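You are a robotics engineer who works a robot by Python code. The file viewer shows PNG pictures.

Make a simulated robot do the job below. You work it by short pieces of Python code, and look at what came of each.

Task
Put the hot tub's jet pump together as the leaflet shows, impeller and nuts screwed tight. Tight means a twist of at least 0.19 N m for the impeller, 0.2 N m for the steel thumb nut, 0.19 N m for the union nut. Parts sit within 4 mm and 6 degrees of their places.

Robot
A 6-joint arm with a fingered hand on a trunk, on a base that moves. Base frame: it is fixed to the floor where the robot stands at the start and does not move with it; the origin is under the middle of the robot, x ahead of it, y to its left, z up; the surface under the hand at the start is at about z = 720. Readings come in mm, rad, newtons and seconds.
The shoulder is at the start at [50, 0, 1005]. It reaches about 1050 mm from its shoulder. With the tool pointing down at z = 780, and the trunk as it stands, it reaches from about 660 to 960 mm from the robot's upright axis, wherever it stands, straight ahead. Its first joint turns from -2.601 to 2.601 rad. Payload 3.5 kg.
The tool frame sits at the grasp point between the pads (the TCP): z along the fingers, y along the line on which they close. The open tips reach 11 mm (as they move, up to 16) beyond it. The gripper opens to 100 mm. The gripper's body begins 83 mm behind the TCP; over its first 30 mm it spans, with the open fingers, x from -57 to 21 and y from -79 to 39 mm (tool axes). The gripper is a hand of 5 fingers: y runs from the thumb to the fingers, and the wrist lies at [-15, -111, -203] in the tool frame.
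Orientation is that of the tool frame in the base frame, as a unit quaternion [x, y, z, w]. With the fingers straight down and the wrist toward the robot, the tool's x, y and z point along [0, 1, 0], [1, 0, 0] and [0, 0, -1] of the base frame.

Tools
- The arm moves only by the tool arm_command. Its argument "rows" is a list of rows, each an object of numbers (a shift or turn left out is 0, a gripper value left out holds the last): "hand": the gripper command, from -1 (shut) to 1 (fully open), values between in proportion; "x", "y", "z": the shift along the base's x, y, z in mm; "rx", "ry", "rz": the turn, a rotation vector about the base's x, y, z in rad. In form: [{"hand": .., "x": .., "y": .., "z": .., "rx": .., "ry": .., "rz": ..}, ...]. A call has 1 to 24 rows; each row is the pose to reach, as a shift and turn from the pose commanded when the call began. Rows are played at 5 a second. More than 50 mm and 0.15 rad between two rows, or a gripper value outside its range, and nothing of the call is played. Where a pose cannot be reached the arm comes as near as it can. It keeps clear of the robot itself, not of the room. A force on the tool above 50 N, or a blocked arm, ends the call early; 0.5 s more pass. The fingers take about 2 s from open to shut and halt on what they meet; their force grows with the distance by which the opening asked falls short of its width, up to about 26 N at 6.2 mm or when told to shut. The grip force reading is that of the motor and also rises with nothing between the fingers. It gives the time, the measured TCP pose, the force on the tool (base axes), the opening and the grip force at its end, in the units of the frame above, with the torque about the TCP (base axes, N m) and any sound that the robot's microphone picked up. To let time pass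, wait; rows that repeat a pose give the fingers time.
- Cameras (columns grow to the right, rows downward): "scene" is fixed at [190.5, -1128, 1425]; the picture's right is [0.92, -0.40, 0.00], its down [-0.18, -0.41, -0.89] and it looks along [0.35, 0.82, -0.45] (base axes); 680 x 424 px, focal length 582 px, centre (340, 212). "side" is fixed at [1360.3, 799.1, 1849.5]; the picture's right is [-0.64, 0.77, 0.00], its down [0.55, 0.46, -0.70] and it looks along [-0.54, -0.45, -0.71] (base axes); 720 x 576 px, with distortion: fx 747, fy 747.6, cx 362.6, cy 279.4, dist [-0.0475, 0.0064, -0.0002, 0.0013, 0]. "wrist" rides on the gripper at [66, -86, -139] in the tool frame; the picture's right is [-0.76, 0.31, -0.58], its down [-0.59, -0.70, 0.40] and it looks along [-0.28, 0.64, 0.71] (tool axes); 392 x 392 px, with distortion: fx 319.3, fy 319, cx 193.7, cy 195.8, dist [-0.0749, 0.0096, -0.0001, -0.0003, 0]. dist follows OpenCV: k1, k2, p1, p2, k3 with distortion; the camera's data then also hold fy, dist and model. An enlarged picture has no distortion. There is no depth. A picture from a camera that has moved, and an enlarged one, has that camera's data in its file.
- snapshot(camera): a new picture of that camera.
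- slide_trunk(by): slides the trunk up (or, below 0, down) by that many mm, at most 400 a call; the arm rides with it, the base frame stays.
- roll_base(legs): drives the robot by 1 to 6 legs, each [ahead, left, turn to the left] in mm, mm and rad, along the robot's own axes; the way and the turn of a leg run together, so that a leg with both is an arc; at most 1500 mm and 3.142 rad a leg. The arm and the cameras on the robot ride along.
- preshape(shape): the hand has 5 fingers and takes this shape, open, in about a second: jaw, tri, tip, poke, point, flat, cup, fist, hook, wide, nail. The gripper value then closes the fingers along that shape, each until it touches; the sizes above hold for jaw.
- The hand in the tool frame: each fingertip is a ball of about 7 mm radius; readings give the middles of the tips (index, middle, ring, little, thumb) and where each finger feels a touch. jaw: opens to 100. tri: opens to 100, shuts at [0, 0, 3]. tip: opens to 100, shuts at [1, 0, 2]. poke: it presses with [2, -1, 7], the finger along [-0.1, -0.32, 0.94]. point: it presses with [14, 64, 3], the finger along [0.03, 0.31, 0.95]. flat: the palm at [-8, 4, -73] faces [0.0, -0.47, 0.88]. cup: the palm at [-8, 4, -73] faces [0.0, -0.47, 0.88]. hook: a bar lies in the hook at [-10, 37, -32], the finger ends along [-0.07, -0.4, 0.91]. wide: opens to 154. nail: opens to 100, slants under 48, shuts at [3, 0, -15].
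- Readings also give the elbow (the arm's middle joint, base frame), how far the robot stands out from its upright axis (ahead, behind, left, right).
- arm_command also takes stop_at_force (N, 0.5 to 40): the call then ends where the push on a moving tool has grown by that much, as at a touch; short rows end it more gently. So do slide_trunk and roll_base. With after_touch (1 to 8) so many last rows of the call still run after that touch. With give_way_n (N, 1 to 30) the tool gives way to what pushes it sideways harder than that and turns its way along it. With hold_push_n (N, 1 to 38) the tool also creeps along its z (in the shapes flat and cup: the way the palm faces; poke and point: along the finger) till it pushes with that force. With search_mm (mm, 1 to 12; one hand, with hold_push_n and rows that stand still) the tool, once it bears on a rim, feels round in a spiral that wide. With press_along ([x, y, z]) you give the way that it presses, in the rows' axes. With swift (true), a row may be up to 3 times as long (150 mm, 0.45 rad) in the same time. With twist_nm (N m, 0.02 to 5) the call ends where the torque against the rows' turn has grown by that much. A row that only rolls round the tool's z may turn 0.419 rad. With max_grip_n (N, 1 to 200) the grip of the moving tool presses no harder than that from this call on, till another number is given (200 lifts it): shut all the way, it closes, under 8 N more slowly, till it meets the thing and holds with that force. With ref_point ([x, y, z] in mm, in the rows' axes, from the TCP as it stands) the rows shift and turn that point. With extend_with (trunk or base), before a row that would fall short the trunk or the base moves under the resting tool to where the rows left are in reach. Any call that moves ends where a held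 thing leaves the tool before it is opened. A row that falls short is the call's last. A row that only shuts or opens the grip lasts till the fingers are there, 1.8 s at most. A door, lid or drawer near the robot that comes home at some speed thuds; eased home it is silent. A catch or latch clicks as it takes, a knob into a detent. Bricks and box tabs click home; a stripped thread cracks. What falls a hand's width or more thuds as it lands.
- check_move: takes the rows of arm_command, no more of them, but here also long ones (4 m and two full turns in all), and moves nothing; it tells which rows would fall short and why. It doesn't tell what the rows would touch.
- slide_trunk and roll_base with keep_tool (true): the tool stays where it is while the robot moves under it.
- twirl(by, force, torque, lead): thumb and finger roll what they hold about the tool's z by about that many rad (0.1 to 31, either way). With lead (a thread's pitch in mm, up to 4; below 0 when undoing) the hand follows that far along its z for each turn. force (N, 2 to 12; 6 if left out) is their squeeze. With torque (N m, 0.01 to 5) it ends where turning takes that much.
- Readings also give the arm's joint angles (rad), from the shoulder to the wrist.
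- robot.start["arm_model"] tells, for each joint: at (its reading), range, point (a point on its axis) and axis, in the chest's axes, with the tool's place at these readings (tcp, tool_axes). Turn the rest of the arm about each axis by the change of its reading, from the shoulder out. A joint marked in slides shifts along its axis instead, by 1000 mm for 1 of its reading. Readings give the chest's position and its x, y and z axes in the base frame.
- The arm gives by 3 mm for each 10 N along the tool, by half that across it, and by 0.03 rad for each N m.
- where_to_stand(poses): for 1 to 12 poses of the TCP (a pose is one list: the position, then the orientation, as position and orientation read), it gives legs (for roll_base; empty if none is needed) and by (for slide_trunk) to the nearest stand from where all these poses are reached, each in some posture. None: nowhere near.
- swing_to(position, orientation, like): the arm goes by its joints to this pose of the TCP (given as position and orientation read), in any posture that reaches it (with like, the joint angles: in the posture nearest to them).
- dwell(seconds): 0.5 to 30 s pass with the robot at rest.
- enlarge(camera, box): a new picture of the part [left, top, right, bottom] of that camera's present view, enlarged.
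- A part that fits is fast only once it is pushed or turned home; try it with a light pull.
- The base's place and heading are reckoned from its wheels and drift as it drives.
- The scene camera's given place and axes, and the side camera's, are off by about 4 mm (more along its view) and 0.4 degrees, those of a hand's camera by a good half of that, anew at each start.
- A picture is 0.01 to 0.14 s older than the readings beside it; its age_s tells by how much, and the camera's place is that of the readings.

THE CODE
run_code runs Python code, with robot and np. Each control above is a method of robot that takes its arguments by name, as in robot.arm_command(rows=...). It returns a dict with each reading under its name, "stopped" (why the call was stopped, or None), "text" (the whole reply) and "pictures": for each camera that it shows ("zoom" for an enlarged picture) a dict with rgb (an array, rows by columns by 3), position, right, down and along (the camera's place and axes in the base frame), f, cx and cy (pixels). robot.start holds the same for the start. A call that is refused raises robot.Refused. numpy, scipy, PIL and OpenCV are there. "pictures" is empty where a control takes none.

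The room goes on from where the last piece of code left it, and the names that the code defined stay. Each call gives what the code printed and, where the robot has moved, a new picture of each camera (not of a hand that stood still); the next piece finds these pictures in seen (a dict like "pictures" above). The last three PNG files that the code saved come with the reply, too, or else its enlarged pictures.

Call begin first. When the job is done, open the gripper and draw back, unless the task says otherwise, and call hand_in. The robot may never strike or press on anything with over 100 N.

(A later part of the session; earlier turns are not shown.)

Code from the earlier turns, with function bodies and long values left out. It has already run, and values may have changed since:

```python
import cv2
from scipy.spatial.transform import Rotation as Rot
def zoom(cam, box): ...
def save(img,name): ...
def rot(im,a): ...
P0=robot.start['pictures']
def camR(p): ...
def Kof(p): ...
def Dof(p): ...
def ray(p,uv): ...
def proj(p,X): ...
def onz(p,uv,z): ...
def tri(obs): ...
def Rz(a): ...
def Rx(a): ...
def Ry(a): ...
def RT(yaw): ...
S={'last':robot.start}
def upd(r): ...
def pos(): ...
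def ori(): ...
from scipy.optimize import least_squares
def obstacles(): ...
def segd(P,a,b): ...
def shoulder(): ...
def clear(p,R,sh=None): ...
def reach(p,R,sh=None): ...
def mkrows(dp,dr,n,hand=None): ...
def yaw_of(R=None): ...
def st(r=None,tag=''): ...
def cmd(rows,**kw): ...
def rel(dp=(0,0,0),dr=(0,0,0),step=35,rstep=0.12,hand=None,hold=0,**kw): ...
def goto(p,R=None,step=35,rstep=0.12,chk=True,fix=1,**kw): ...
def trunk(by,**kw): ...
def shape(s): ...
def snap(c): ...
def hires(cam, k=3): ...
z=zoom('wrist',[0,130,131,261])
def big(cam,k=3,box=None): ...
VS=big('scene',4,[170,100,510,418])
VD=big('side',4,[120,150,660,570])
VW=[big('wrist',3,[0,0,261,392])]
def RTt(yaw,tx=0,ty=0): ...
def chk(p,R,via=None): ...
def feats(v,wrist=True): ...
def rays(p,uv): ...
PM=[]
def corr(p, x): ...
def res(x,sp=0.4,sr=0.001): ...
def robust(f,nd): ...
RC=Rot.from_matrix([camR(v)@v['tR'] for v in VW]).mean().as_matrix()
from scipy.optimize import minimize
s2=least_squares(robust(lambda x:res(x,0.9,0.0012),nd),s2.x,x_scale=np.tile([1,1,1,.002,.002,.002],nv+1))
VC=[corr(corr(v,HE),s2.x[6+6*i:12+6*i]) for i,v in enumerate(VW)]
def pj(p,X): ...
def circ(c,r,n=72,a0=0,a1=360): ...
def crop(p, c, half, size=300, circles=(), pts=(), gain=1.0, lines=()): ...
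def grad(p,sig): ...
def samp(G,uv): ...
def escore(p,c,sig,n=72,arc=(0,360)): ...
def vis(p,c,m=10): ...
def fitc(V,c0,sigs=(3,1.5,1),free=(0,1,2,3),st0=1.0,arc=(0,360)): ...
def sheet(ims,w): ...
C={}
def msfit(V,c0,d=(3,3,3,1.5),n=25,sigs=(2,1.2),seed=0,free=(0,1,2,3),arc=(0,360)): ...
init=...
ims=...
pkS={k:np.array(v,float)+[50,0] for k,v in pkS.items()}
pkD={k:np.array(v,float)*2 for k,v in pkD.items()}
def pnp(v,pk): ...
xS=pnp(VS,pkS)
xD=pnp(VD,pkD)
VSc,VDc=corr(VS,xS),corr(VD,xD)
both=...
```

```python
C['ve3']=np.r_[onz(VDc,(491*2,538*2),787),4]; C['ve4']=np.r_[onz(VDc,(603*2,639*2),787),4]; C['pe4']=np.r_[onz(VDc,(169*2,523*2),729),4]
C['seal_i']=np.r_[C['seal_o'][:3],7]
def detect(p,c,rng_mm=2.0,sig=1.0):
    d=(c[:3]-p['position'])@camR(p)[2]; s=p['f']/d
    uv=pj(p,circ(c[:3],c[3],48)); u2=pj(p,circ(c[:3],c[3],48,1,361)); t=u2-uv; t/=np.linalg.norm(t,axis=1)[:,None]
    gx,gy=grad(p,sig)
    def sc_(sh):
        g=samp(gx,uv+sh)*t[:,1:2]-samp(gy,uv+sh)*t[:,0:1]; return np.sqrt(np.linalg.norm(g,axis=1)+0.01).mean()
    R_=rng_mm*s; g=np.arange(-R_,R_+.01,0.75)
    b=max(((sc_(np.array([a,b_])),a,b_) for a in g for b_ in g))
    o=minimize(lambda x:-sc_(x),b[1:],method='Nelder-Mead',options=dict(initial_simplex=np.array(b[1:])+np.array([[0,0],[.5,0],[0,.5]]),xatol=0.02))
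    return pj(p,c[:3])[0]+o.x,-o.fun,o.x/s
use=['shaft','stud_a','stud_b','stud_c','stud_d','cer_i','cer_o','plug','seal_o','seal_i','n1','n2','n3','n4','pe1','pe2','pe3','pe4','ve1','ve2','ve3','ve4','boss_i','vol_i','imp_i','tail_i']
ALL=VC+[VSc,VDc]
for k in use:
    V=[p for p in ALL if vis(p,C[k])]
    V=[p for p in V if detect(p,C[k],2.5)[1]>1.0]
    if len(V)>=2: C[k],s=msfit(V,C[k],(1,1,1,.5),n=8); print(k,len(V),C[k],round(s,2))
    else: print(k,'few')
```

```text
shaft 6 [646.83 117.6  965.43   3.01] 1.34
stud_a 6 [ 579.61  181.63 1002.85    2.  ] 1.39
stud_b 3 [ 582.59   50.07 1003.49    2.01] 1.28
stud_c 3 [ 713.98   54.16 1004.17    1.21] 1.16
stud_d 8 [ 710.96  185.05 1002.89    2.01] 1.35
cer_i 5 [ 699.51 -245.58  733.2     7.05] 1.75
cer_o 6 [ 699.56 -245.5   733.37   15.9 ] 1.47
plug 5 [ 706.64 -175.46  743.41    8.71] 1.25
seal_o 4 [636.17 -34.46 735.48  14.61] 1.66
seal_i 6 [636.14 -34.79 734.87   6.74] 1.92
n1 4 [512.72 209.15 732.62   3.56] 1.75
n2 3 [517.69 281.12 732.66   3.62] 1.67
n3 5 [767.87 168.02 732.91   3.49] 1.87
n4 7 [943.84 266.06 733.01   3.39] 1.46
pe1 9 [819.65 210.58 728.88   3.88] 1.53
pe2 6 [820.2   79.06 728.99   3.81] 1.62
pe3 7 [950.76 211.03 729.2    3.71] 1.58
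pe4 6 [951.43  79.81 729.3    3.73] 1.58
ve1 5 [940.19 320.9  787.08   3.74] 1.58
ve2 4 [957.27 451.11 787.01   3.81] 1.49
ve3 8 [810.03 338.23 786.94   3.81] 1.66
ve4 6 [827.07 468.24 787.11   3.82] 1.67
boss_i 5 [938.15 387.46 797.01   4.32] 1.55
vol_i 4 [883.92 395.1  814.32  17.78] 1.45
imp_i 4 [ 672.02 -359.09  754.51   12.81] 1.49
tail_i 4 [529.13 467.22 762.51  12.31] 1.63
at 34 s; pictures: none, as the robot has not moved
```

```python
C['stud_c'][3]=2.0; C['stud_c'][2]=1003
OB=[]
for i,p in enumerate(ALL):
    for k in use:
        if vis(p,C[k]):
            uv,s,sh=detect(p,C[k],1.2)
            if s>1.15: OB.append((i,k,uv,s))
print(len(OB),[sum(o[0]==i for o in OB) for i in range(14)])
RAW=VW+[VS,VD]
def unpack(x):
    V=[corr(corr(v,x[:6]),x[6+6*i:12+6*i]) for i,v in enumerate(VW)]+[corr(VS,x[78:84]),corr(VD,x[84:90])]
    return V,{k:x[90+3*j:93+3*j] for j,k in enumerate(use)}
def res2(x):
    V,PT=unpack(x); out=[]
    for i,j,a,b in PM:
        da,db=rays(V[i],a[:30]),rays(V[j],b[:30]); t=V[j]['position']-V[i]['position']; n=np.cross(da,db)
        e=(n@t)/np.linalg.norm(n,axis=1)/0.3; out.append(np.sign(e)*np.sqrt(np.log1p(e*e))*0.7)
    for i,k,uv,s in OB:
        e=(pj(V[i],PT[k])[0]-uv)/0.4; out.append(np.sign(e)*np.sqrt(2*np.log1p(e*e/2)))
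    return np.r_[np.concatenate(out),(x[6:78].reshape(-1,6)/np.array([.9]*3+[.0012]*3)).ravel(),x[:3]/2.5,x[3:6]/.004,(x[78:90].reshape(2,6)/np.array([5]*3+[.007]*3)).ravel()]
x0=np.r_[s2.x,xS,xD,np.concatenate([C[k][:3] for k in use])]
s3=least_squares(res2,x0,x_scale=np.r_[np.tile([1,1,1,.002,.002,.002],15),np.ones(3*len(use))],max_nfev=25)
V3,PT=unpack(s3.x); HE=s3.x[:6]; xS=s3.x[78:84]; xD=s3.x[84:90]
print('HE',HE[:3],np.degrees(HE[3:]),'S',xS[:3],np.degrees(xS[3:]),'D',xD[:3],np.degrees(xD[3:]))
for i in range(14): print(i,np.median([np.linalg.norm(pj(V3[i],PT[k])[0]-uv) for j,k,uv,s in OB if j==i] or [0]).round(2),end='; ')
for k in use: C[k][:3]=PT[k]; print(k,C[k])
ALL=V3; VC=V3[:12]; VSc,VDc=V3[12:]
```

```text
132 [14, 13, 9, 6, 11, 4, 1, 7, 7, 9, 4, 5, 20, 22]
HE [ 0.99  0.68 -0.24] [-0.01 -0.01  0.11] S [0.14 0.69 5.98] [ 0.05  0.12 -0.09] D [-1.09  1.56 -2.2 ] [ 0.09 -0.05 -0.18]
0 0.1; 1 0.11; 2 0.15; 3 0.25; 4 0.08; 5 0.12; 6 0.07; 7 0.06; 8 0.08; 9 0.09; 10 0.08; 11 0.11; 12 0.11; 13 0.08; shaft [647.06 117.56 965.41   3.01]
stud_a [ 579.67  181.59 1003.01    2.  ]
stud_b [ 582.98   50.13 1003.48    2.01]
stud_c [ 5231.64 10246.55 -2616.81     2.  ]
stud_d [ 711.05  185.02 1003.38    2.01]
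cer_i [ 699.63 -245.95  733.2     7.05]
cer_o [ 699.64 -245.95  733.49   15.9 ]
plug [ 706.84 -175.81  743.31    8.71]
seal_o [636.33 -34.73 734.97  14.61]
seal_i [636.27 -34.88 734.86   6.74]
n1 [512.64 209.32 732.82   3.56]
n2 [517.55 281.51 732.81   3.62]
n3 [767.97 168.11 732.84   3.49]
n4 [944.53 266.41 732.61   3.39]
pe1 [819.93 210.71 728.67   3.88]
pe2 [820.52  79.22 728.86   3.81]
pe3 [951.37 211.34 728.88   3.71]
pe4 [952.    79.86 728.89   3.73]
ve1 [940.88 321.4  786.72   3.74]
ve2 [957.97 451.8  786.64   3.81]
ve3 [810.56 338.52 786.59   3.81]
ve4 [827.62 468.86 786.66   3.82]
boss_i [938.79 388.04 796.72   4.32]
vol_i [884.23 395.17 814.54  17.78]
imp_i [ 672.19 -359.36  754.66   12.81]
tail_i [529.04 467.84 762.5   12.31]
at 34 s; pictures: none, as the robot has not moved
```

```python
MC=np.mean([C['shaft'][:2],(C['stud_b'][:2]+C['stud_d'][:2])/2],0); C['stud_c']=np.r_[2*MC-C['stud_a'][:2],1003.3,2]; MY=1.47
print(MC)
XC={'scene':xS,'side':xD,'wrist':HE}
BASE={'scene':corr(P0['scene'],xS),'side':corr(P0['side'],xD)}
def Z(cam,c,half,mink=None):
    # corrected enlarged picture round the point c
    b=BASE[cam] if cam in BASE else corr(snap(cam),HE)
    H,W=b['rgb'].shape[:2]; uv=proj(b,c)[0]; d=(np.array(c,float)-b['position'])@camR(b)[2]
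    h=max(half*b['f']/d,H/12); w=h*W/H
    h=min(h,H/2); w=min(w,W/2)
    u=np.clip(uv[0],w,W-w); v=np.clip(uv[1],h,H-h)
    z=zoom(cam,[u-w,v-h,u+w,v+h]); z=corr(z,XC[cam]); z['cx']-=0.5; z['cy']-=0.5; z['cam']=cam
    return z
def wire(c,r,z0,z1): return [(c[0],c[1],z0,r),(c[0],c[1],z1,r)]
for k,c,vs in [('motor',[*MC,902,79],[0,1,7,12,13]),('cup_i',[644,238,888,20],[1,2,3,4,5,13]),('cup_o',[644,238,888,24],[1,2,3,4,5,13])]:
    C[k],s=msfit([ALL[i] for i in vs],c,(3,3,6,2),n=60); print(k,C[k],s)
zs=Z('scene',[*MC,950],75); zd=Z('side',[MC[0],MC[1]+50,920],110)
save(np.hstack([crop(zs,[*MC,950],75,700,[C['motor']]+wire(MC,6,902,948)),crop(zd,[MC[0],MC[1]+50,920],110,700,[C['motor'],C['cup_i'],C['cup_o']])]),'a.png')
```

```text
[647.04 117.57]
motor [647.06 117.55 900.7   83.55] 0.8734345928879387
cup_i [644.16 231.52 862.95  18.03] 1.1433765364917197
cup_o [644.33 231.54 864.28  22.23] 1.0573467302892163
at 34 s; pictures: a.png
```

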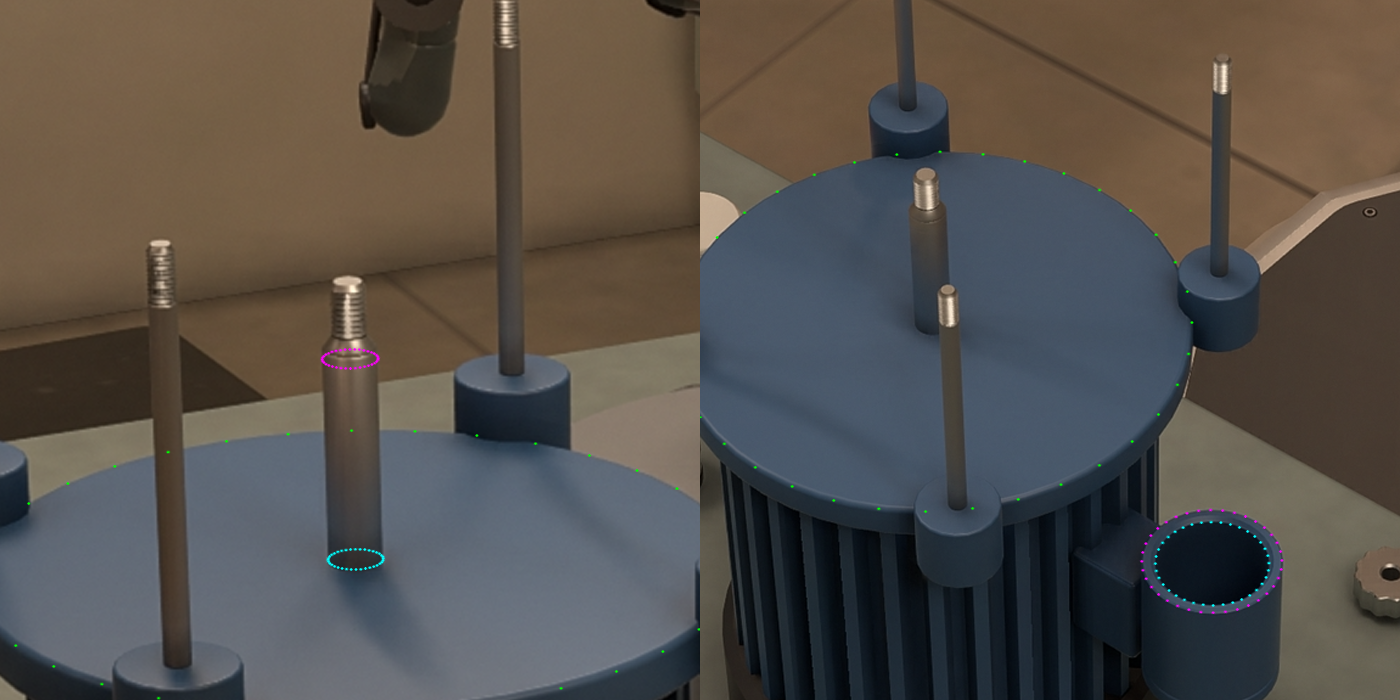

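```python
def vrect(p,c,half,s=None,size=360,gain=1.3,tick=5,zh=None):
    # picture mapped on the upright plane through c that faces the camera
    c=np.array(c,float); s=size/(2*half); d=c-p['position']; d[2]=0; d/=np.linalg.norm(d); e=np.array([d[1],-d[0],0])
    zh=half if zh is None else zh; Hh=int(round(2*zh*s))
    u=(np.arange(size)+.5-size/2)/s; v=-(np.arange(Hh)+.5-Hh/2)/s; U,V=np.meshgrid(u,v)
    X=c+U[...,None]*e+V[...,None]*np.array([0,0,1.]); uv=pj(p,X.reshape(-1,3)).reshape(Hh,size,2).astype(np.float32)
    im=cv2.remap(p['rgb'],uv[...,0],uv[...,1],cv2.INTER_CUBIC); im=np.ascontiguousarray((255*(im/255.)**(1/gain)).astype(np.uint8))
    for z in range(int(np.ceil((c[2]-zh)/tick))*tick,int(c[2]+zh)+1,tick):
        y=int(round(Hh/2-(z-c[2])*s-.5))
        if z%(2*tick)==0: cv2.putText(im,str(z),(0,y-2),0,0.38,(0,255,0),1,cv2.LINE_AA)
        for t in range(-int(half//tick)*tick,int(half)+1,tick):
            x=int(round(size/2+t*s-.5)); big_=(z%(2*tick)==0 and t%(2*tick)==0)
            if 0<=y<Hh and 0<=x<size: cv2.drawMarker(im,(x,y),(255,0,0) if t==0 else (0,255,0),cv2.MARKER_CROSS,4 if big_ else 1,1)
    return im
C['cap'],s=msfit([ALL[i] for i in (5,6,7,13)],[631,524,739,20],(3,3,3,2)); print('cap',C['cap'],s)
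C['wear_i'],s=msfit([ALL[i] for i in (5,6,7,13)],[714,519,728,18],(2,2,2,.7)); print('wear_i',C['wear_i'],s)
C['blue_o'],s=msfit([ALL[i] for i in (12,13)],[564.4,-386.5,730,23],(1,1,1,1)); print('blue',C['blue_o'],s)
C['sling_o'],s=msfit([ALL[i] for i in (0,9,11,12,13)],[695,-56,727,21],(1,1,1,1)); print('sling',C['sling_o'],s)
C['unut_i'],s=msfit([ALL[i] for i in (7,8,12,13)],[542.6,359.4,743.4,17],(1,1,1,2)); print('unut',C['unut_i'],s)
C['capac'],s=msfit([ALL[i] for i in (0,11,12)],[571,-73.6,776,16],(1,1,1,2)); print('capac',C['capac'],s)
ims=[]
for k,zc,h in [('capac',748,36),('cap',735,36),('sling_o',735,36),('cer_o',735,36),('seal_o',735,36),('plug',735,36),('blue_o',735,36),('unut_i',735,36),('tail_i',745,36),('n1',735,36),('imp_i',740,54)]:
    c=[*C[k][:2],zc]; ims.append(vrect(Z('scene',c,h),c,h))
c=[*C['wear_i'][:2],730]; ims.append(vrect(Z('side',c,36),c,36))
save(sheet(ims,4),'a.png')
```

```text
cap [632.25 526.85 741.82  20.35] 1.062437779647747
wear_i [714.65 521.51 728.73  18.07] 1.6537344771042815
blue [ 565.07 -386.55  729.54   22.07] 1.1896175814133794
sling [695.1  -55.15 727.83  21.29] 1.2680465547989588
unut [543.58 361.72 743.76  17.58] 1.201730639404035
capac [570.98 -74.96 779.56  16.56] 1.248151939726645
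at 34 s; pictures: a.png
```

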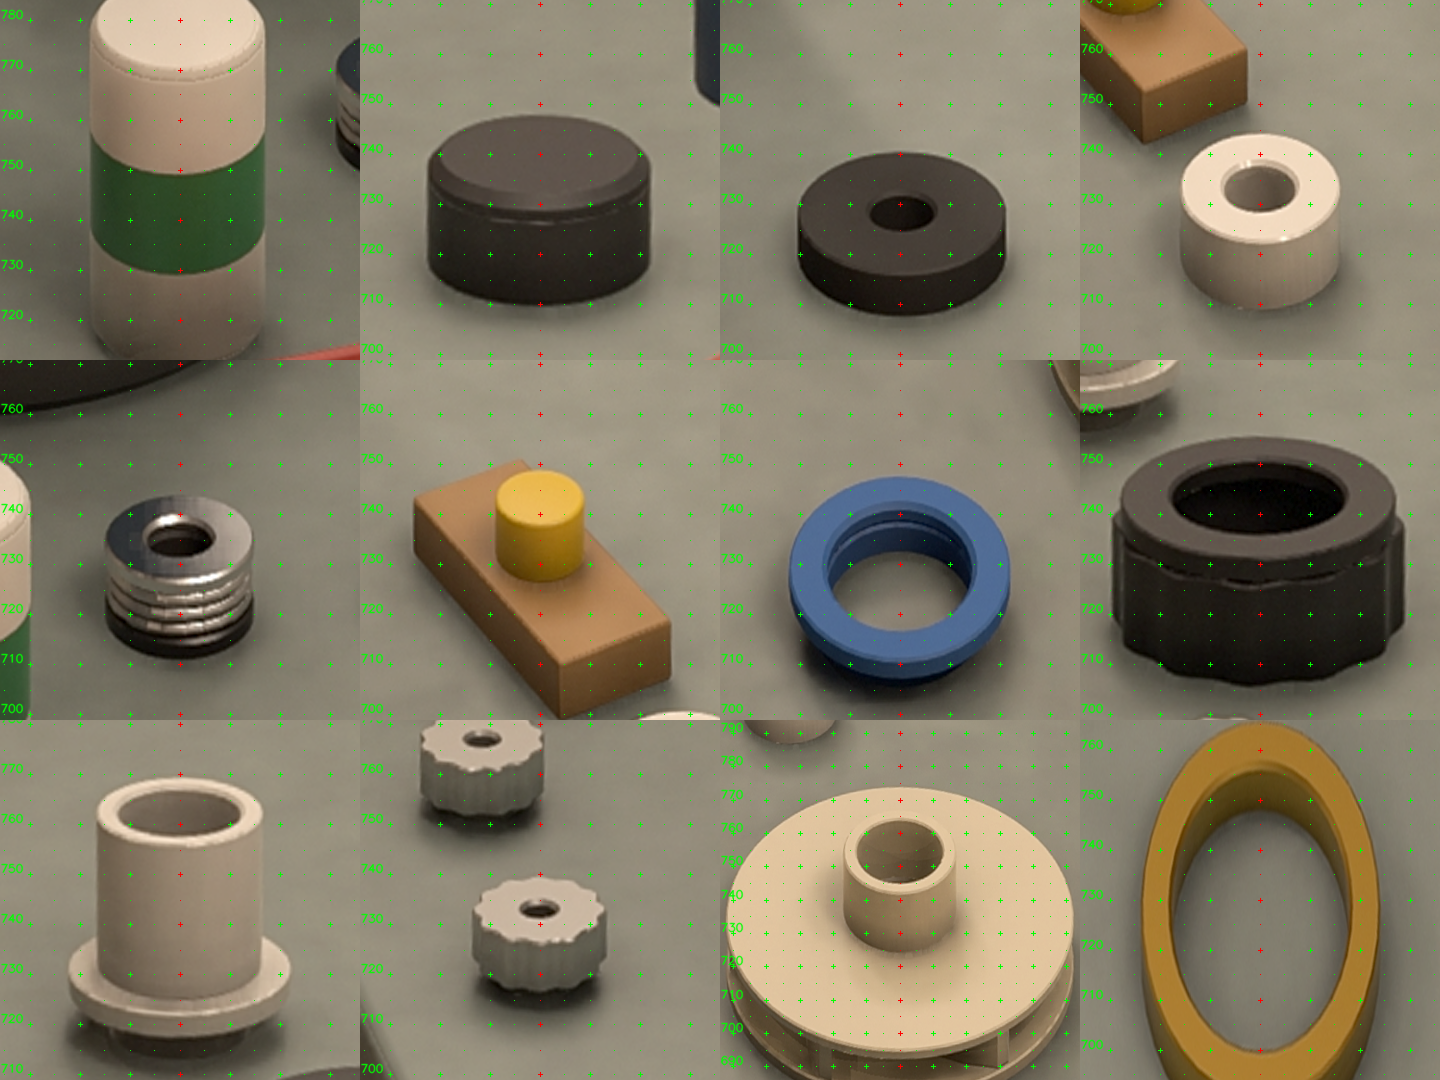

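```python
def campose():
    w=snap('wrist'); R=camR(w).T@RC; return np.array(w['position'])-R@np.array([65.9,-85.7,-138.8]),R
def est():
    p,R=campose(); R2=ori()
    return 0.6*p+0.4*pos(), Rot.from_matrix([R,R,R2]).mean().as_matrix()
def goto(p,R=None,step=35,rstep=0.12,chk=True,fix=1,**kw):
    p=np.array(p,float); p0,Rc=est(); R=Rc if R is None else (RT(R) if np.isscalar(R) else R)
    dp=p-p0; dr=Rot.from_matrix(R@Rc.T).as_rotvec()
    if chk:
        c=min(clear(p0+dp*f,Rot.from_rotvec(dr*f).as_matrix()@Rc) for f in np.linspace(0,1,25))
        assert c>3,('clearance',c)
    if np.linalg.norm(dp)>15 or np.linalg.norm(dr)>0.05:
        t=robot.check_move(rows=mkrows(dp,dr,12))['text']
        assert t.startswith('every row'),t[:500]
    r=rel(dp,dr,step,rstep,**kw)
    for i in range(fix):
        if r['stopped']: break
        p0,Rc=est(); dp=p-p0; dr=Rot.from_matrix(R@Rc.T).as_rotvec()
        if np.linalg.norm(dp)>1.5 or np.linalg.norm(dr)>0.006:
            if np.linalg.norm(dp)>15 or np.linalg.norm(dr)>0.1: raise RuntimeError(('far off',dp,dr,r['text']))
            r=rel(dp,dr,step,rstep,**kw)
    if r['stopped']: print('!! stopped',r['stopped'])
    return r
def hv(w): return float(np.clip(w/50-1,-1,1))
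def grip(w,n=2,**kw): return cmd([dict(hand=hv(w))]*n,**kw)
def tips():
    p,R=est(); return p+np.array(S['last']['fingertips'])@R.T
shape('tri')
goto([600,-110,900],-23); 
for w in [80,60,45,30,15,0,50]:
    r=grip(w); print(w,r['gripper_width'],r['fingertips'])
p,R=est(); print(p); c=p+[0,0,50]
z=Z('scene',c,90); z2=Z('side',c,90); T=tips()
save(np.hstack([vrect(z,c,90,size=600,tick=10),crop(z2,c,90,600,pts=T,gain=1.3)]),'a.png')
c=[*C['cup_o'][:2],845]
save(np.hstack([crop(z,p,45,450,pts=T,gain=1.5),crop(Z('side',c,45),c,45,450,wire(c,22.2,864,820)+wire(c,22.2,810,800),gain=1.5)]),'b.png')
```

```text
Traceback (most recent call last):
  File "code23", line 30, in <module>
    goto([600,-110,900],-23);
    ~~~~^^^^^^^^^^^^^^^^^^^^
  File "code23", line 15, in goto
    assert t.startswith('every row'),t[:500]
           ~~~~~~~~~~~~^^^^^^^^^^^^^
AssertionError: would fall short: row 7, 8, 9, 10, 11, 12 (row 7: joint 3 at its end (1 is at the shoulder); short by 7.0 mm and 0.017 rad; the last pose is in reach with the trunk moved by -300.0 mm; with extend_with the robot looks for a place from which the rows are in reach)
fingertips at the last pose, as now bent (base frame): [[653.0, -125.0, 901.0], [646.0, -141.0, 897.0], [575.0, -127.0, 941.0], [572.0, -135.0, 949.0], [546.0, -89.0, 897.0]]
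at 35 s; pictures: scene, wrist, side
```

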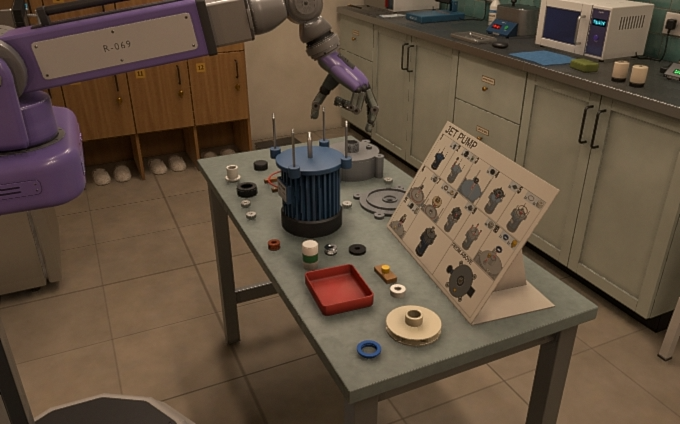

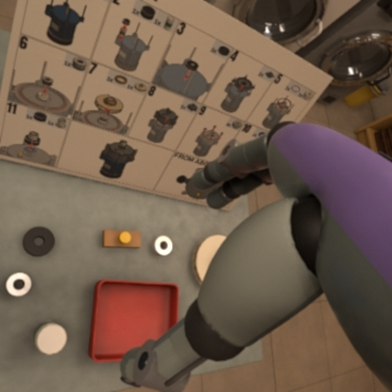

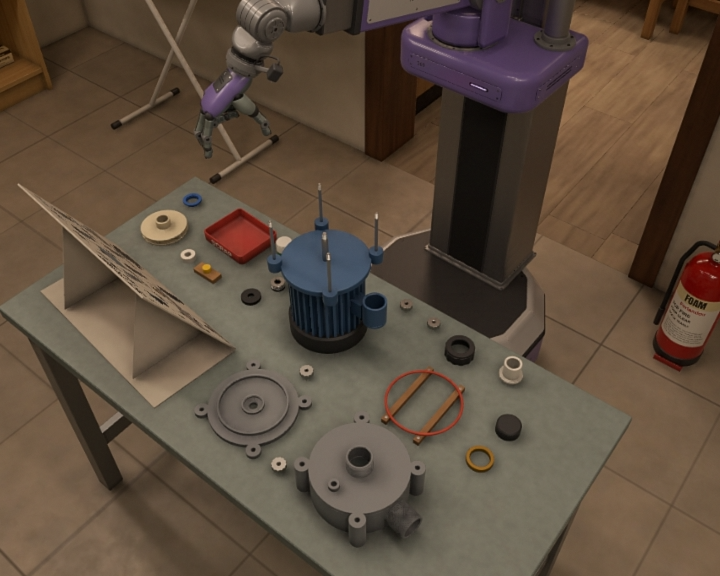

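```python
goto([660,-140,900],-23); 
for w in [80,60,45,30,15,0,50]:
    r=grip(w); print(w,r['gripper_width'],r['fingertips'])
p,R=est(); print(p); c=p+[0,0,50]
z=Z('scene',c,90); z2=Z('side',c,90); T=tips()
save(np.hstack([vrect(z,c,90,size=600,tick=10),crop(z2,c,90,600,pts=T,gain=1.3)]),'a.png')
c=[*C['cup_o'][:2],845]
save(np.hstack([crop(z,p,45,450,pts=T,gain=1.5),crop(Z('side',c,45),c,45,450,wire(c,22.2,864,820)+wire(c,22.2,810,800),gain=1.5)]),'b.png')
```

```text
80 76.2 [[9.2, 47.1, 2.4], [-9.7, 46.8, 3.9], [-24.2, -15.4, -40.9], [-33.1, -15.8, -48.6], [0.5, -47.7, 3.5]]
60 61.0 [[8.8, 37.4, 4.0], [-9.2, 37.5, 4.3], [-24.1, -16.6, -40.8], [-33.1, -15.8, -48.6], [-0.3, -38.7, 2.6]]
45 44.5 [[8.9, 29.3, 3.6], [-8.8, 29.8, 3.2], [-24.1, -16.6, -40.8], [-33.1, -15.8, -48.6], [0.5, -30.7, 3.0]]
30 31.2 [[8.9, 21.0, 4.4], [-9.7, 22.2, 2.4], [-24.1, -16.6, -40.8], [-34.2, -15.9, -49.0], [0.7, -22.8, 2.8]]
15 15.3 [[7.8, 14.9, 3.1], [-9.3, 14.8, 4.1], [-24.1, -16.6, -40.8], [-33.0, -15.3, -49.2], [-0.1, -15.2, 2.8]]
0 0.0 [[8.4, 6.2, 1.5], [-10.0, 3.5, 3.7], [-24.1, -16.6, -40.8], [-33.0, -15.3, -49.2], [1.3, -4.6, 2.9]]
50 48.3 [[9.2, 32.9, 4.9], [-8.7, 32.9, 4.6], [-22.7, -18.0, -40.8], [-33.0, -15.3, -49.2], [-0.1, -33.2, 3.1]]
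[ 659.05 -140.78  899.16]
at 49 s; pictures: scene, wrist, side, a.png, b.png
```

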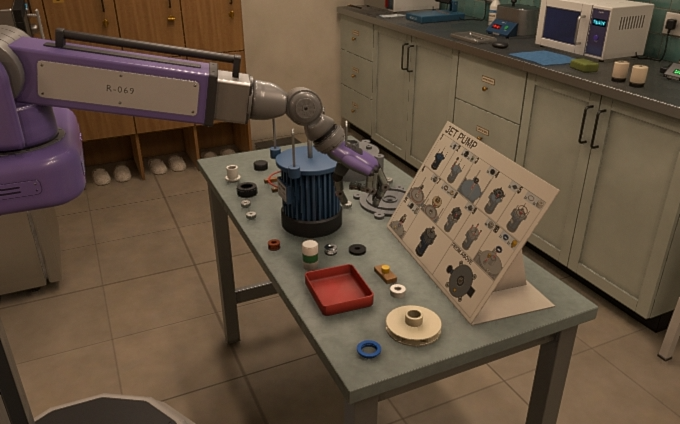

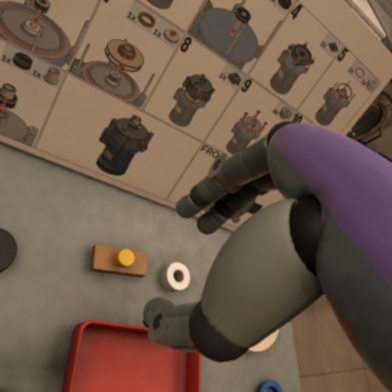

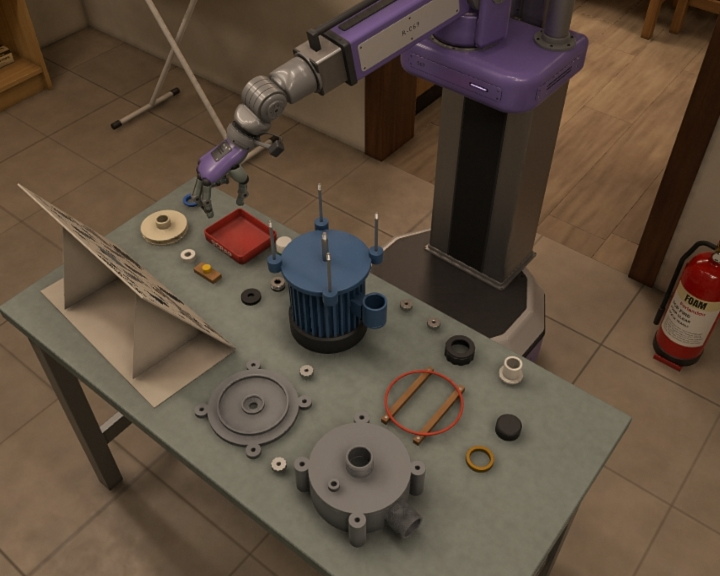

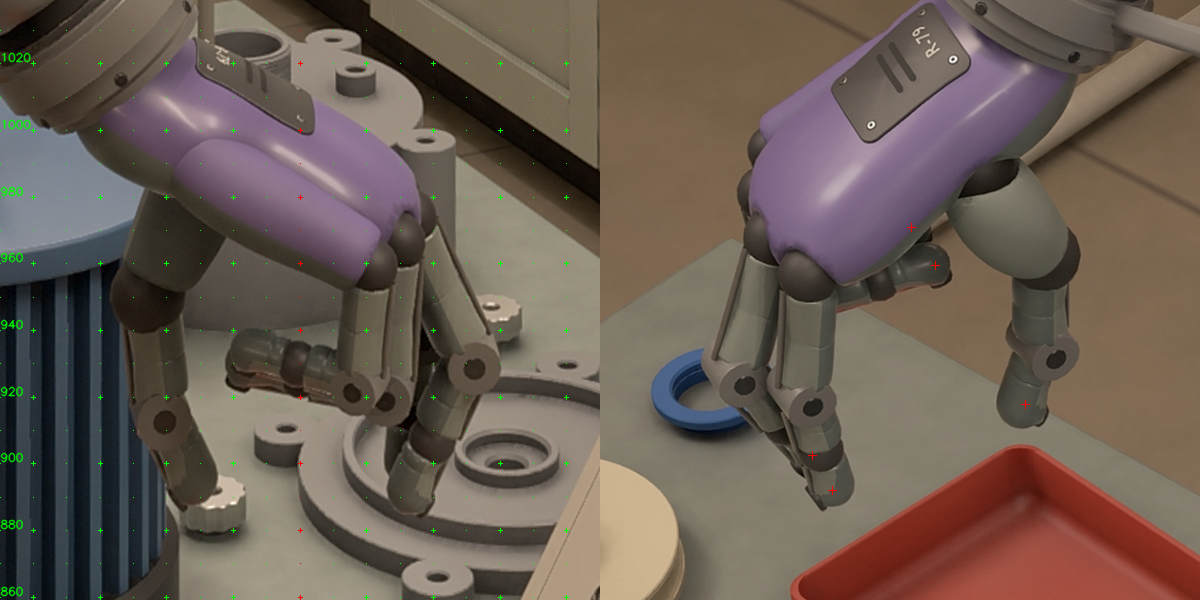

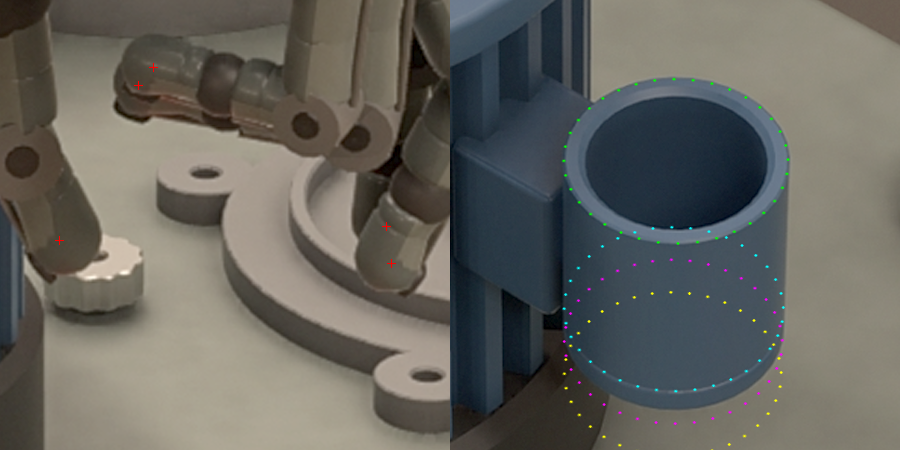

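```python
cp=C['capac'][:2].copy()
grip(56)
goto([630,-110,860],35)
goto([*cp,805],38)
st(); print(est()[0])
c=[*cp,785]; T=tips()
save(np.hstack([crop(Z(k,c,55),c,55,420,wire(cp,17.5,780,760),pts=T[[0,1,4]],gain=1.3) for k in ('scene','side','wrist')]),'a.png')
```

```text
p [572.1 -74.  805.4] yaw 37.9 tilt [ 0.2 -0.2] F [-0.5, -0.5, -0.4] M [-0.02, -0.02, 0.0] w 54.3 g 0.1 
[571.28 -75.11 805.45]
at 54 s; pictures: scene, wrist, side, a.png
```

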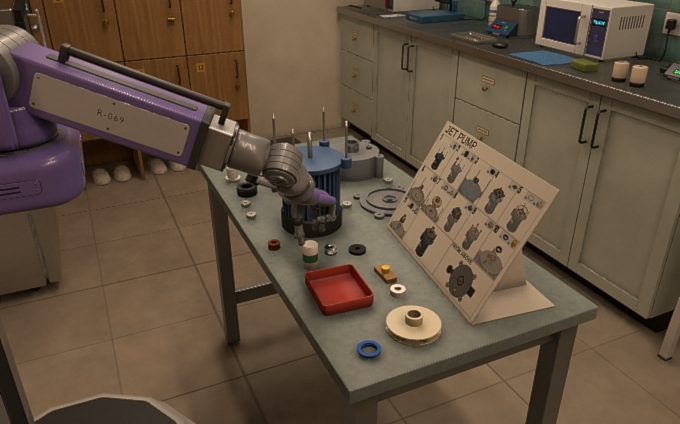

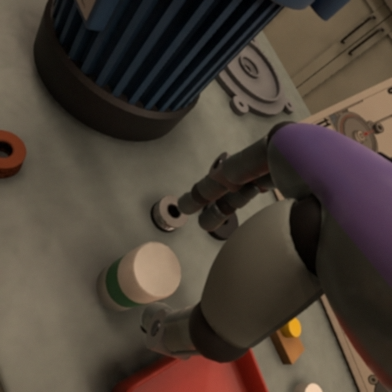

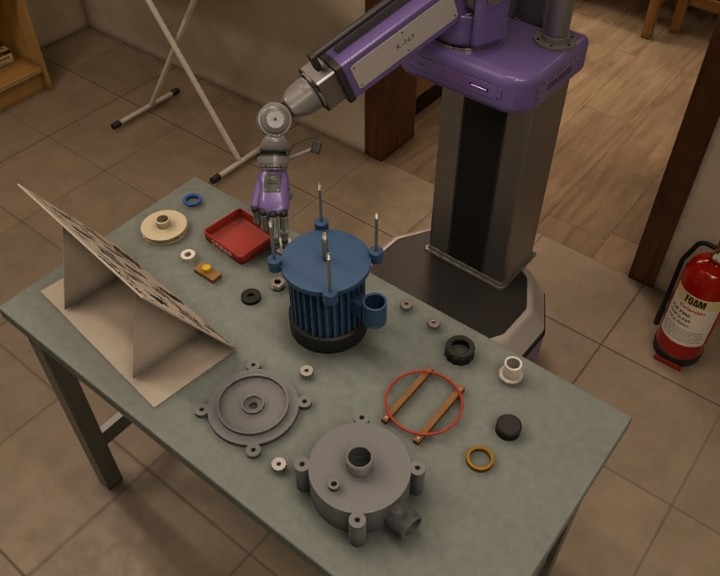

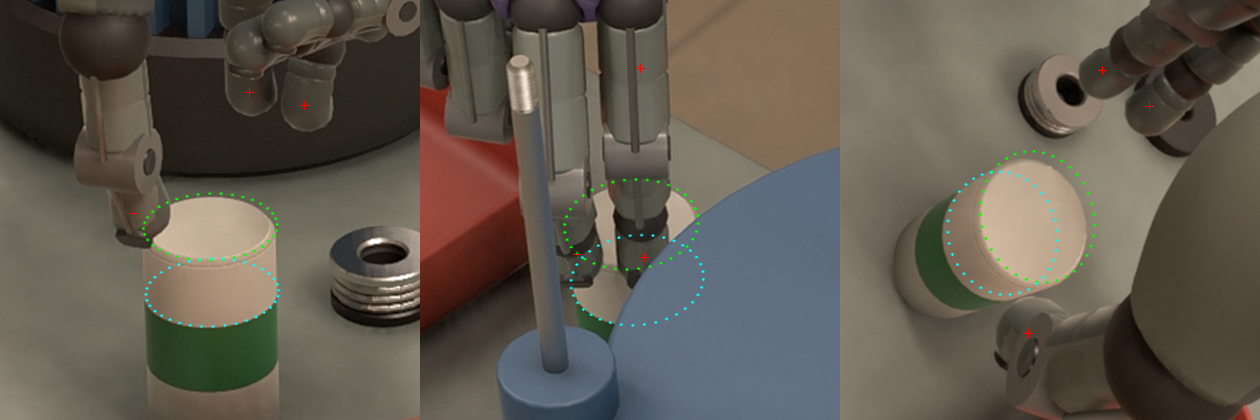

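```python
R=RT(38); goto(np.r_[cp,775.5]-R@[0,0.8,0],R,step=12)
r=cmd([dict(hand=-1)]*2,max_grip_n=12); print(r['text'])
r=rel([0,0,16],step=8,hold=3); st()
p,R=est(); c=p+[0,0,-20]
save(np.hstack([crop(Z(k,c,55),c,55,420,wire(p,17.5,p[2]+4,p[2]-56),pts=tips()[[0,1,4]],gain=1.3) for k in ('scene','wrist')]),'a.png')
```

```text
time: 57.4
position: [570.8, -75.4, 774.7]
orientation: [0.441, 0.898, -0.001, 0.0]
ft_force: [-1.0, 0.0, 0.4]
mean force: [0.07, 0.05, 0.13]
moment: [-0.03, 0.0, 0.04]
gripper_width: 27.6
grip_force: 8.6
shape: tri
fingertips: [[9.2, 19.3, 4.3], [-9.2, 16.8, 4.3], [-23.2, -17.7, -45.3], [-31.5, -16.8, -53.3], [0.0, -25.2, 3.8]]
touch: [[6.7, 14.0, 3.6], [-7.4, 12.0, 4.4], -, -, [0.5, -19.2, 3.0]]
joint angles: [0.339, 1.124, 0.0, 0.038, 0.717, -0.876, -1.4]
elbow: [405.9, -126.1, 1022.1]
joints allow a turn about the tool's z of: [0.524, -2.094]
trunk travel left (down, up): [-700.0, 10.0]
robot x, y, heading: [1.6, -1.9, 0.001]
stands out: [626.0, 310.0, 310.0, 310.0]
chest position: [1.1, -0.1, 1201.9]
chest axes: [[1.0, 0.0, -0.0005], [0.0, 1.0, -0.0003], [0.0005, 0.0003, 1.0]]
 p [570.2 -75.4 791.1] yaw 37.7 tilt [-0.1 -0.1] F [0.7, 0.4, -0.5] M [0.01, 0.02, 0.01] w 25.3 g 12.6
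at 59 s; pictures: scene, wrist, side, a.png
```

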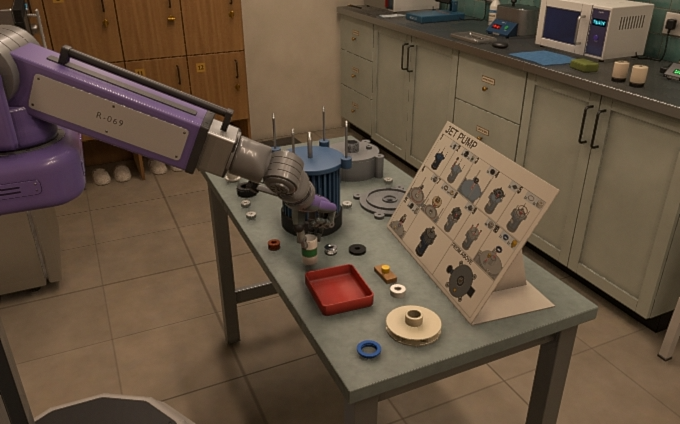

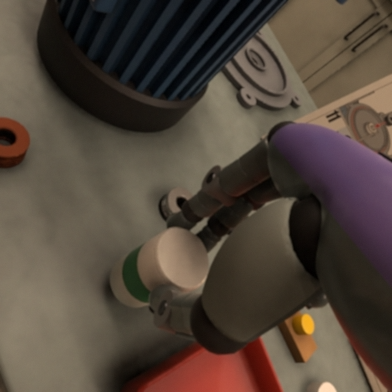

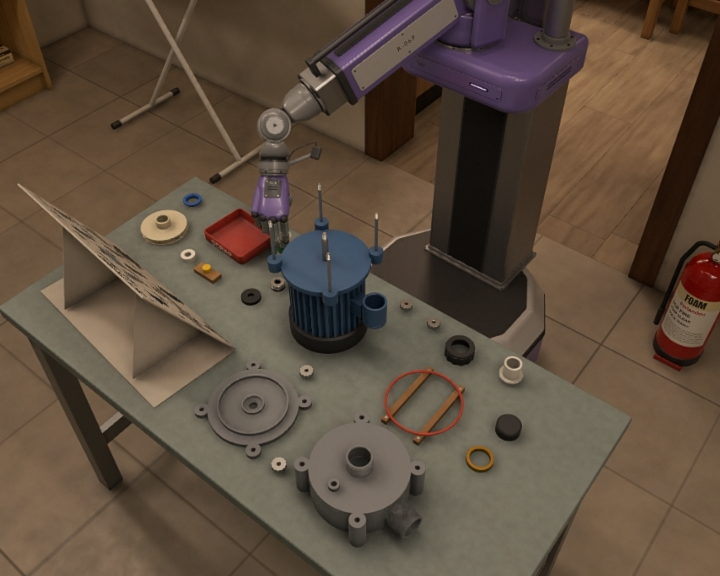

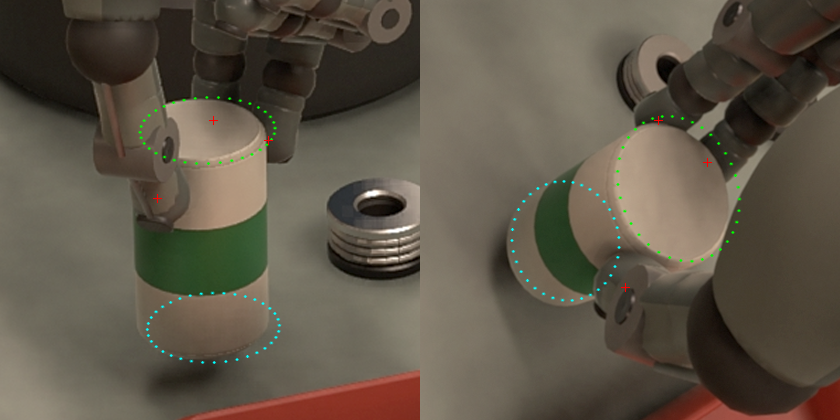

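```python
def mpts(p,model,pose):
    # pose: x,y,z,tx,ty (deg; lean of the axis toward +x,+y). model: ('c',r,h) full, ('f',r,h) front half, ('b',r,h) back half, ('s',r,h0,h1) sides
    o=np.array(pose[:3],float); a=np.array([np.tan(np.radians(pose[3])),np.tan(np.radians(pose[4])),1]); a/=np.linalg.norm(a)
    d=p['position']-o; e1=d-(d@a)*a; D=np.linalg.norm(e1); e1/=D; e2=np.cross(a,e1); P=[];T=[]
    for m in model:
        r=m[1]; lim=np.arccos(min(r/D,0.99))
        if m[0] in 'cfb':
            n=int(np.clip(r*4,24,120))
            th={'c':np.linspace(0,2*np.pi,n,endpoint=False),'f':np.linspace(-lim,lim,n//2),'b':np.linspace(lim,2*np.pi-lim,n//2)}[m[0]]
            P.append(o+m[2]*a+r*(np.cos(th)[:,None]*e1+np.sin(th)[:,None]*e2)); T.append(-np.sin(th)[:,None]*e1+np.cos(th)[:,None]*e2)
        else:
            h=np.linspace(m[2],m[3],int(np.clip(abs(m[3]-m[2])*0.7,4,30)))
            for s in (1,-1):
                P.append(o+h[:,None]*a+r*(np.cos(lim)*e1+s*np.sin(lim)*e2)); T.append(np.tile(a,(len(h),1)))
    return np.vstack(P),np.vstack(T)
def bscore(p,model,pose,sig_mm):
    P,T=mpts(p,model,pose); uv=pj(p,P); t=pj(p,P+0.2*T)-uv; t/=np.linalg.norm(t,axis=1)[:,None]
    if 'sc' not in p: p['sc']=p['f']/np.linalg.norm(np.array(pose[:3])-p['position'])
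    gx,gy=grad(p,round(max(0.9,sig_mm*p['sc']),2)); g=samp(gx,uv)*t[:,1:2]-samp(gy,uv)*t[:,0:1]
    return np.sqrt(np.linalg.norm(g,axis=1)+0.01).mean()
def fitbody(V,model,pose0,d=(3,3,2,0,0),n=300,sigs=(0.8,0.3),seed=0):
    rng=np.random.default_rng(seed); pose0=np.array(list(pose0)+[0,0][:5-len(pose0)],float); d=np.array(d,float); fr=np.nonzero(d)[0]
    f=lambda q,s:sum(bscore(p,model,q,s) for p in V)/len(V)
    cand=[pose0]+[pose0+d*rng.uniform(-1,1,5) for _ in range(n)]; scs=[f(q,sigs[0]) for q in cand]; out=[]
    for i in np.argsort(scs)[-4:]:
        q=cand[i].copy()
        for k,s in enumerate(sigs):
            def g(x):
                qq=q.copy(); qq[fr]=x; return -f(qq,s)
            o=minimize(g,q[fr],method='Nelder-Mead',options=dict(initial_simplex=np.vstack([q[fr],q[fr]+np.eye(len(fr))*0.8/(1+k)]),xatol=0.02,fatol=1e-4)); q[fr]=o.x
        out.append((-o.fun,q))
    s,q=max(out,key=lambda t:t[0]); return q,s
def show(V,model,pose,half,size=400,dz=0,gain=1.4,extra=(),pts=(),name='a.png'):
    ims=[]; c=np.array(pose[:3],float)+[0,0,dz]; pose=list(pose)+[0,0][:5-len(pose)]
    for p in V:
        im=crop(p,c,half,size,circles=[(0,0,0,0)]+list(extra),pts=pts,gain=gain)
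        if model:
            uv=pj(p,c)[0]; dd=(c-p['position'])@camR(p)[2]; s=size/(2*half*p['f']/dd)
            for u in (pj(p,mpts(p,model,pose)[0])-uv)*s+size/2-0.5: cv2.circle(im,(int(u[0]*16),int(u[1]*16)),10,(0,255,0),-1,cv2.LINE_AA,4)
        ims.append(im)
    im=np.hstack(ims)
    if name: save(im,name)
    return im
def ZZ(c,half,cams=('scene','side','wrist')): return [Z(k,c[:3],half) for k in cams]
goto([620,-100,850],30); goto([665,-90,950],15); goto([665,-90,1085],0); goto([660,260,1085],-20); goto([660,300,990],-20)
st(); p,R=est()
Mcapac=[('s',17.4,3,57),('f',17.4,18),('f',17.4,38),('b',16.8,59.3)]
q0=p+R@[0,-3,56]; V=ZZ(q0+[0,0,30],45)
q,s=fitbody(V[1:],Mcapac,q0,(3,3,2,3,3)); print(q,s,R.T@(q[:3]-p)); show(V,Mcapac,q,45,dz=30);
```

```text
p [658.8 300.1 990. ] yaw -20.0 tilt [ 0.2 -0.1] F [0.1, -0.7, -0.7] M [-0.02, 0.01, 0.0] w 25.0 g 11.8 
[657.9  302.03 935.59  -0.19  -0.49] 0.8823722581490717 [ 2.16 -2.51 54.33]
at 69 s; pictures: scene, wrist, side, a.png
```

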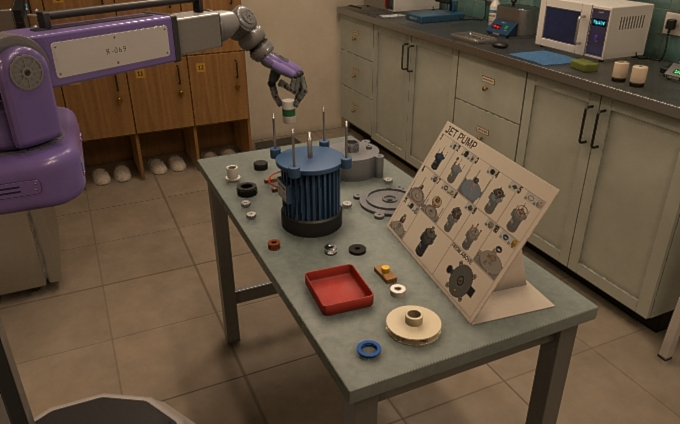

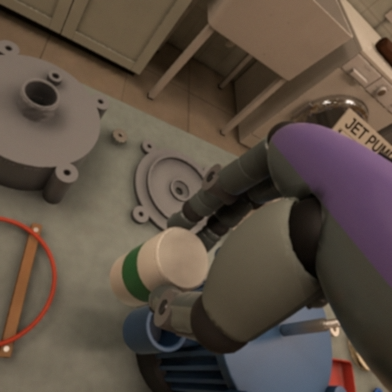

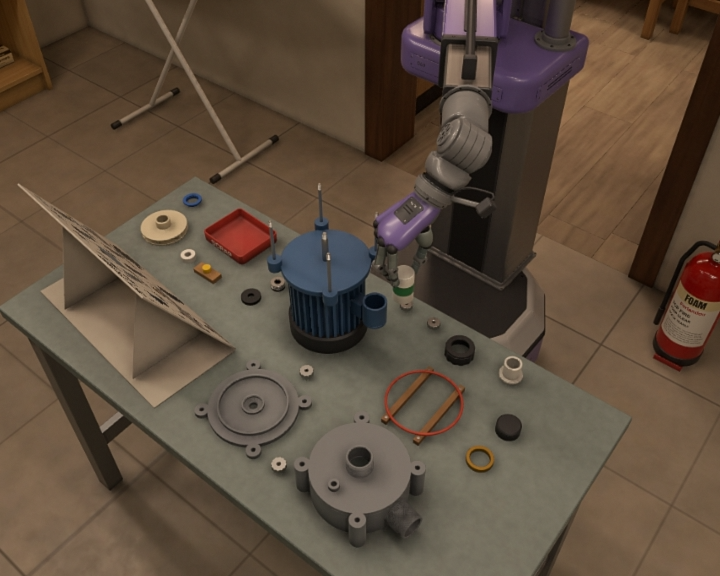

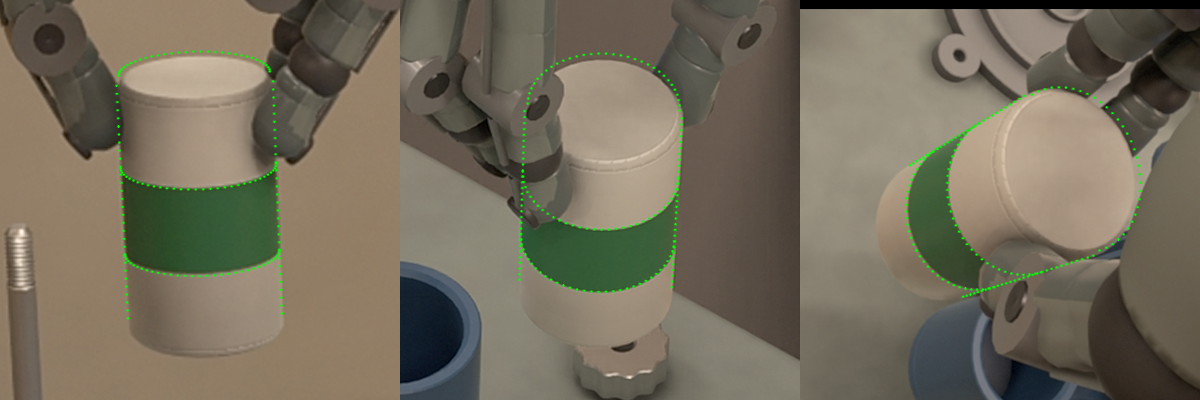

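```python
CUP=np.array([644.2,231.5]); off=np.array([2.2,-2.5,54.3]); R=RT(-25)
goto(np.r_[CUP+[0,25],880]-R@off,R); goto(np.r_[CUP,872]-R@off,R,step=10); st()
Mcapac=[('s',17.4,3,55),('f',17.4,18),('f',17.4,38),('b',16.5,57.5)]
p,R=est(); q0=p+R@off; V=ZZ(q0+[0,0,20],50,('side','wrist'))
q,s=fitbody(V,Mcapac,q0,(2,2,2,2,2)); print(q,s,R.T@(q[:3]-p)); show(V,Mcapac,q,50,size=500,dz=20,extra=[(*CUP,864,22.2)]);
```

```text
p [645.9 228.  925.3] yaw -24.9 tilt [ 0.1 -0.4] F [-0.1, -0.1, -1.2] M [0.0, -0.01, 0.03] w 24.5 g 12.2 
[644.85 231.43 871.86  -1.36  -0.36] 1.008415270113511 [ 3.25 -2.71 53.15]
at 73 s; pictures: scene, wrist, side, a.png
```

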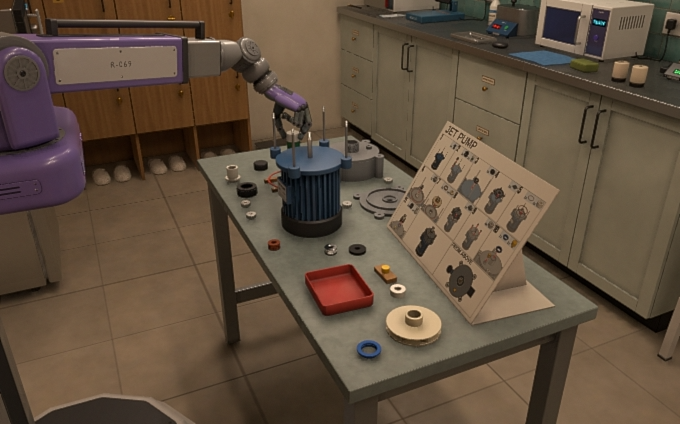

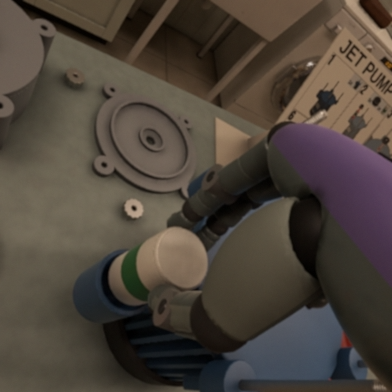

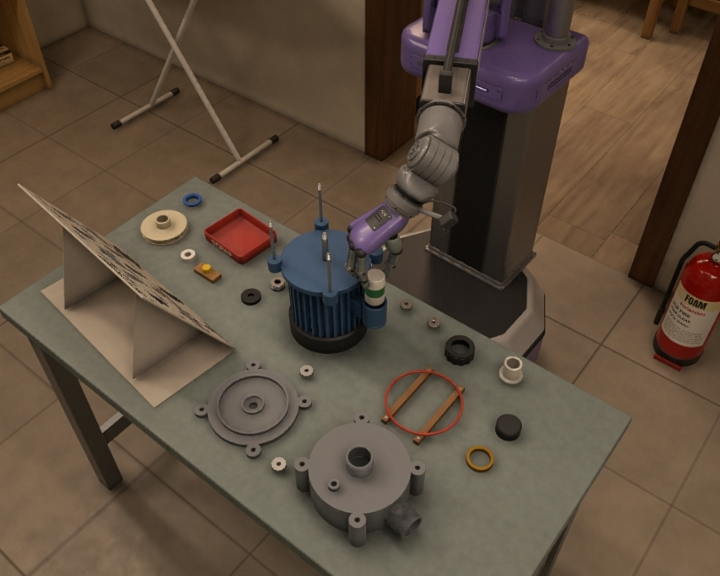

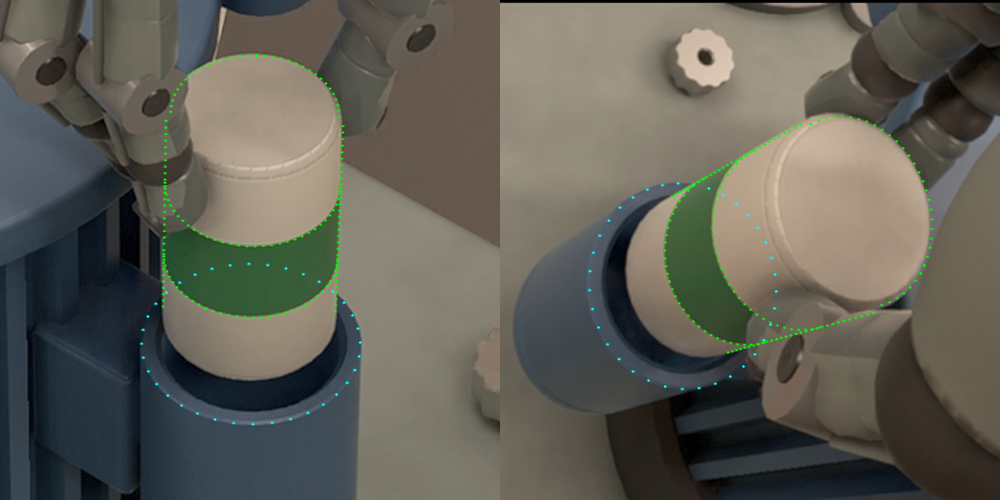

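```python
r=rel([0,0,-20],step=3,stop_at_force=4,hold=2); st()
if not r['stopped']:
    r=rel([0,0,-24],step=3,stop_at_force=4,hold=2); st()
print(r.get('mean force'),r.get('touch'))
p,R=est(); q0=p+R@off; V=ZZ(q0+[0,0,60],70,('scene','side','wrist')); show(V,Mcapac,q0,70,size=450,dz=60,extra=[(*CUP,864,22.2)]);
```

```text
p [645.6 227.6 905.1] yaw -24.9 tilt [ 0.1 -0.5] F [-0.4, -0.3, -1.0] M [0.01, 0.02, 0.02] w 24.5 g 11.4 
 p [645.3 226.2 882.6] yaw -24.9 tilt [ 0.1 -0.5] F [-0.1, 0.3, -0.5] M [0.01, 0.04, -0.02] w 24.5 g 11.5 
[-0.34, 0.12, -0.84] [[8.3, 13.9, 3.9], [-5.0, 12.0, 4.2], None, None, [1.1, -20.6, 3.0]]
at 77 s; pictures: scene, wrist, side, a.png
```

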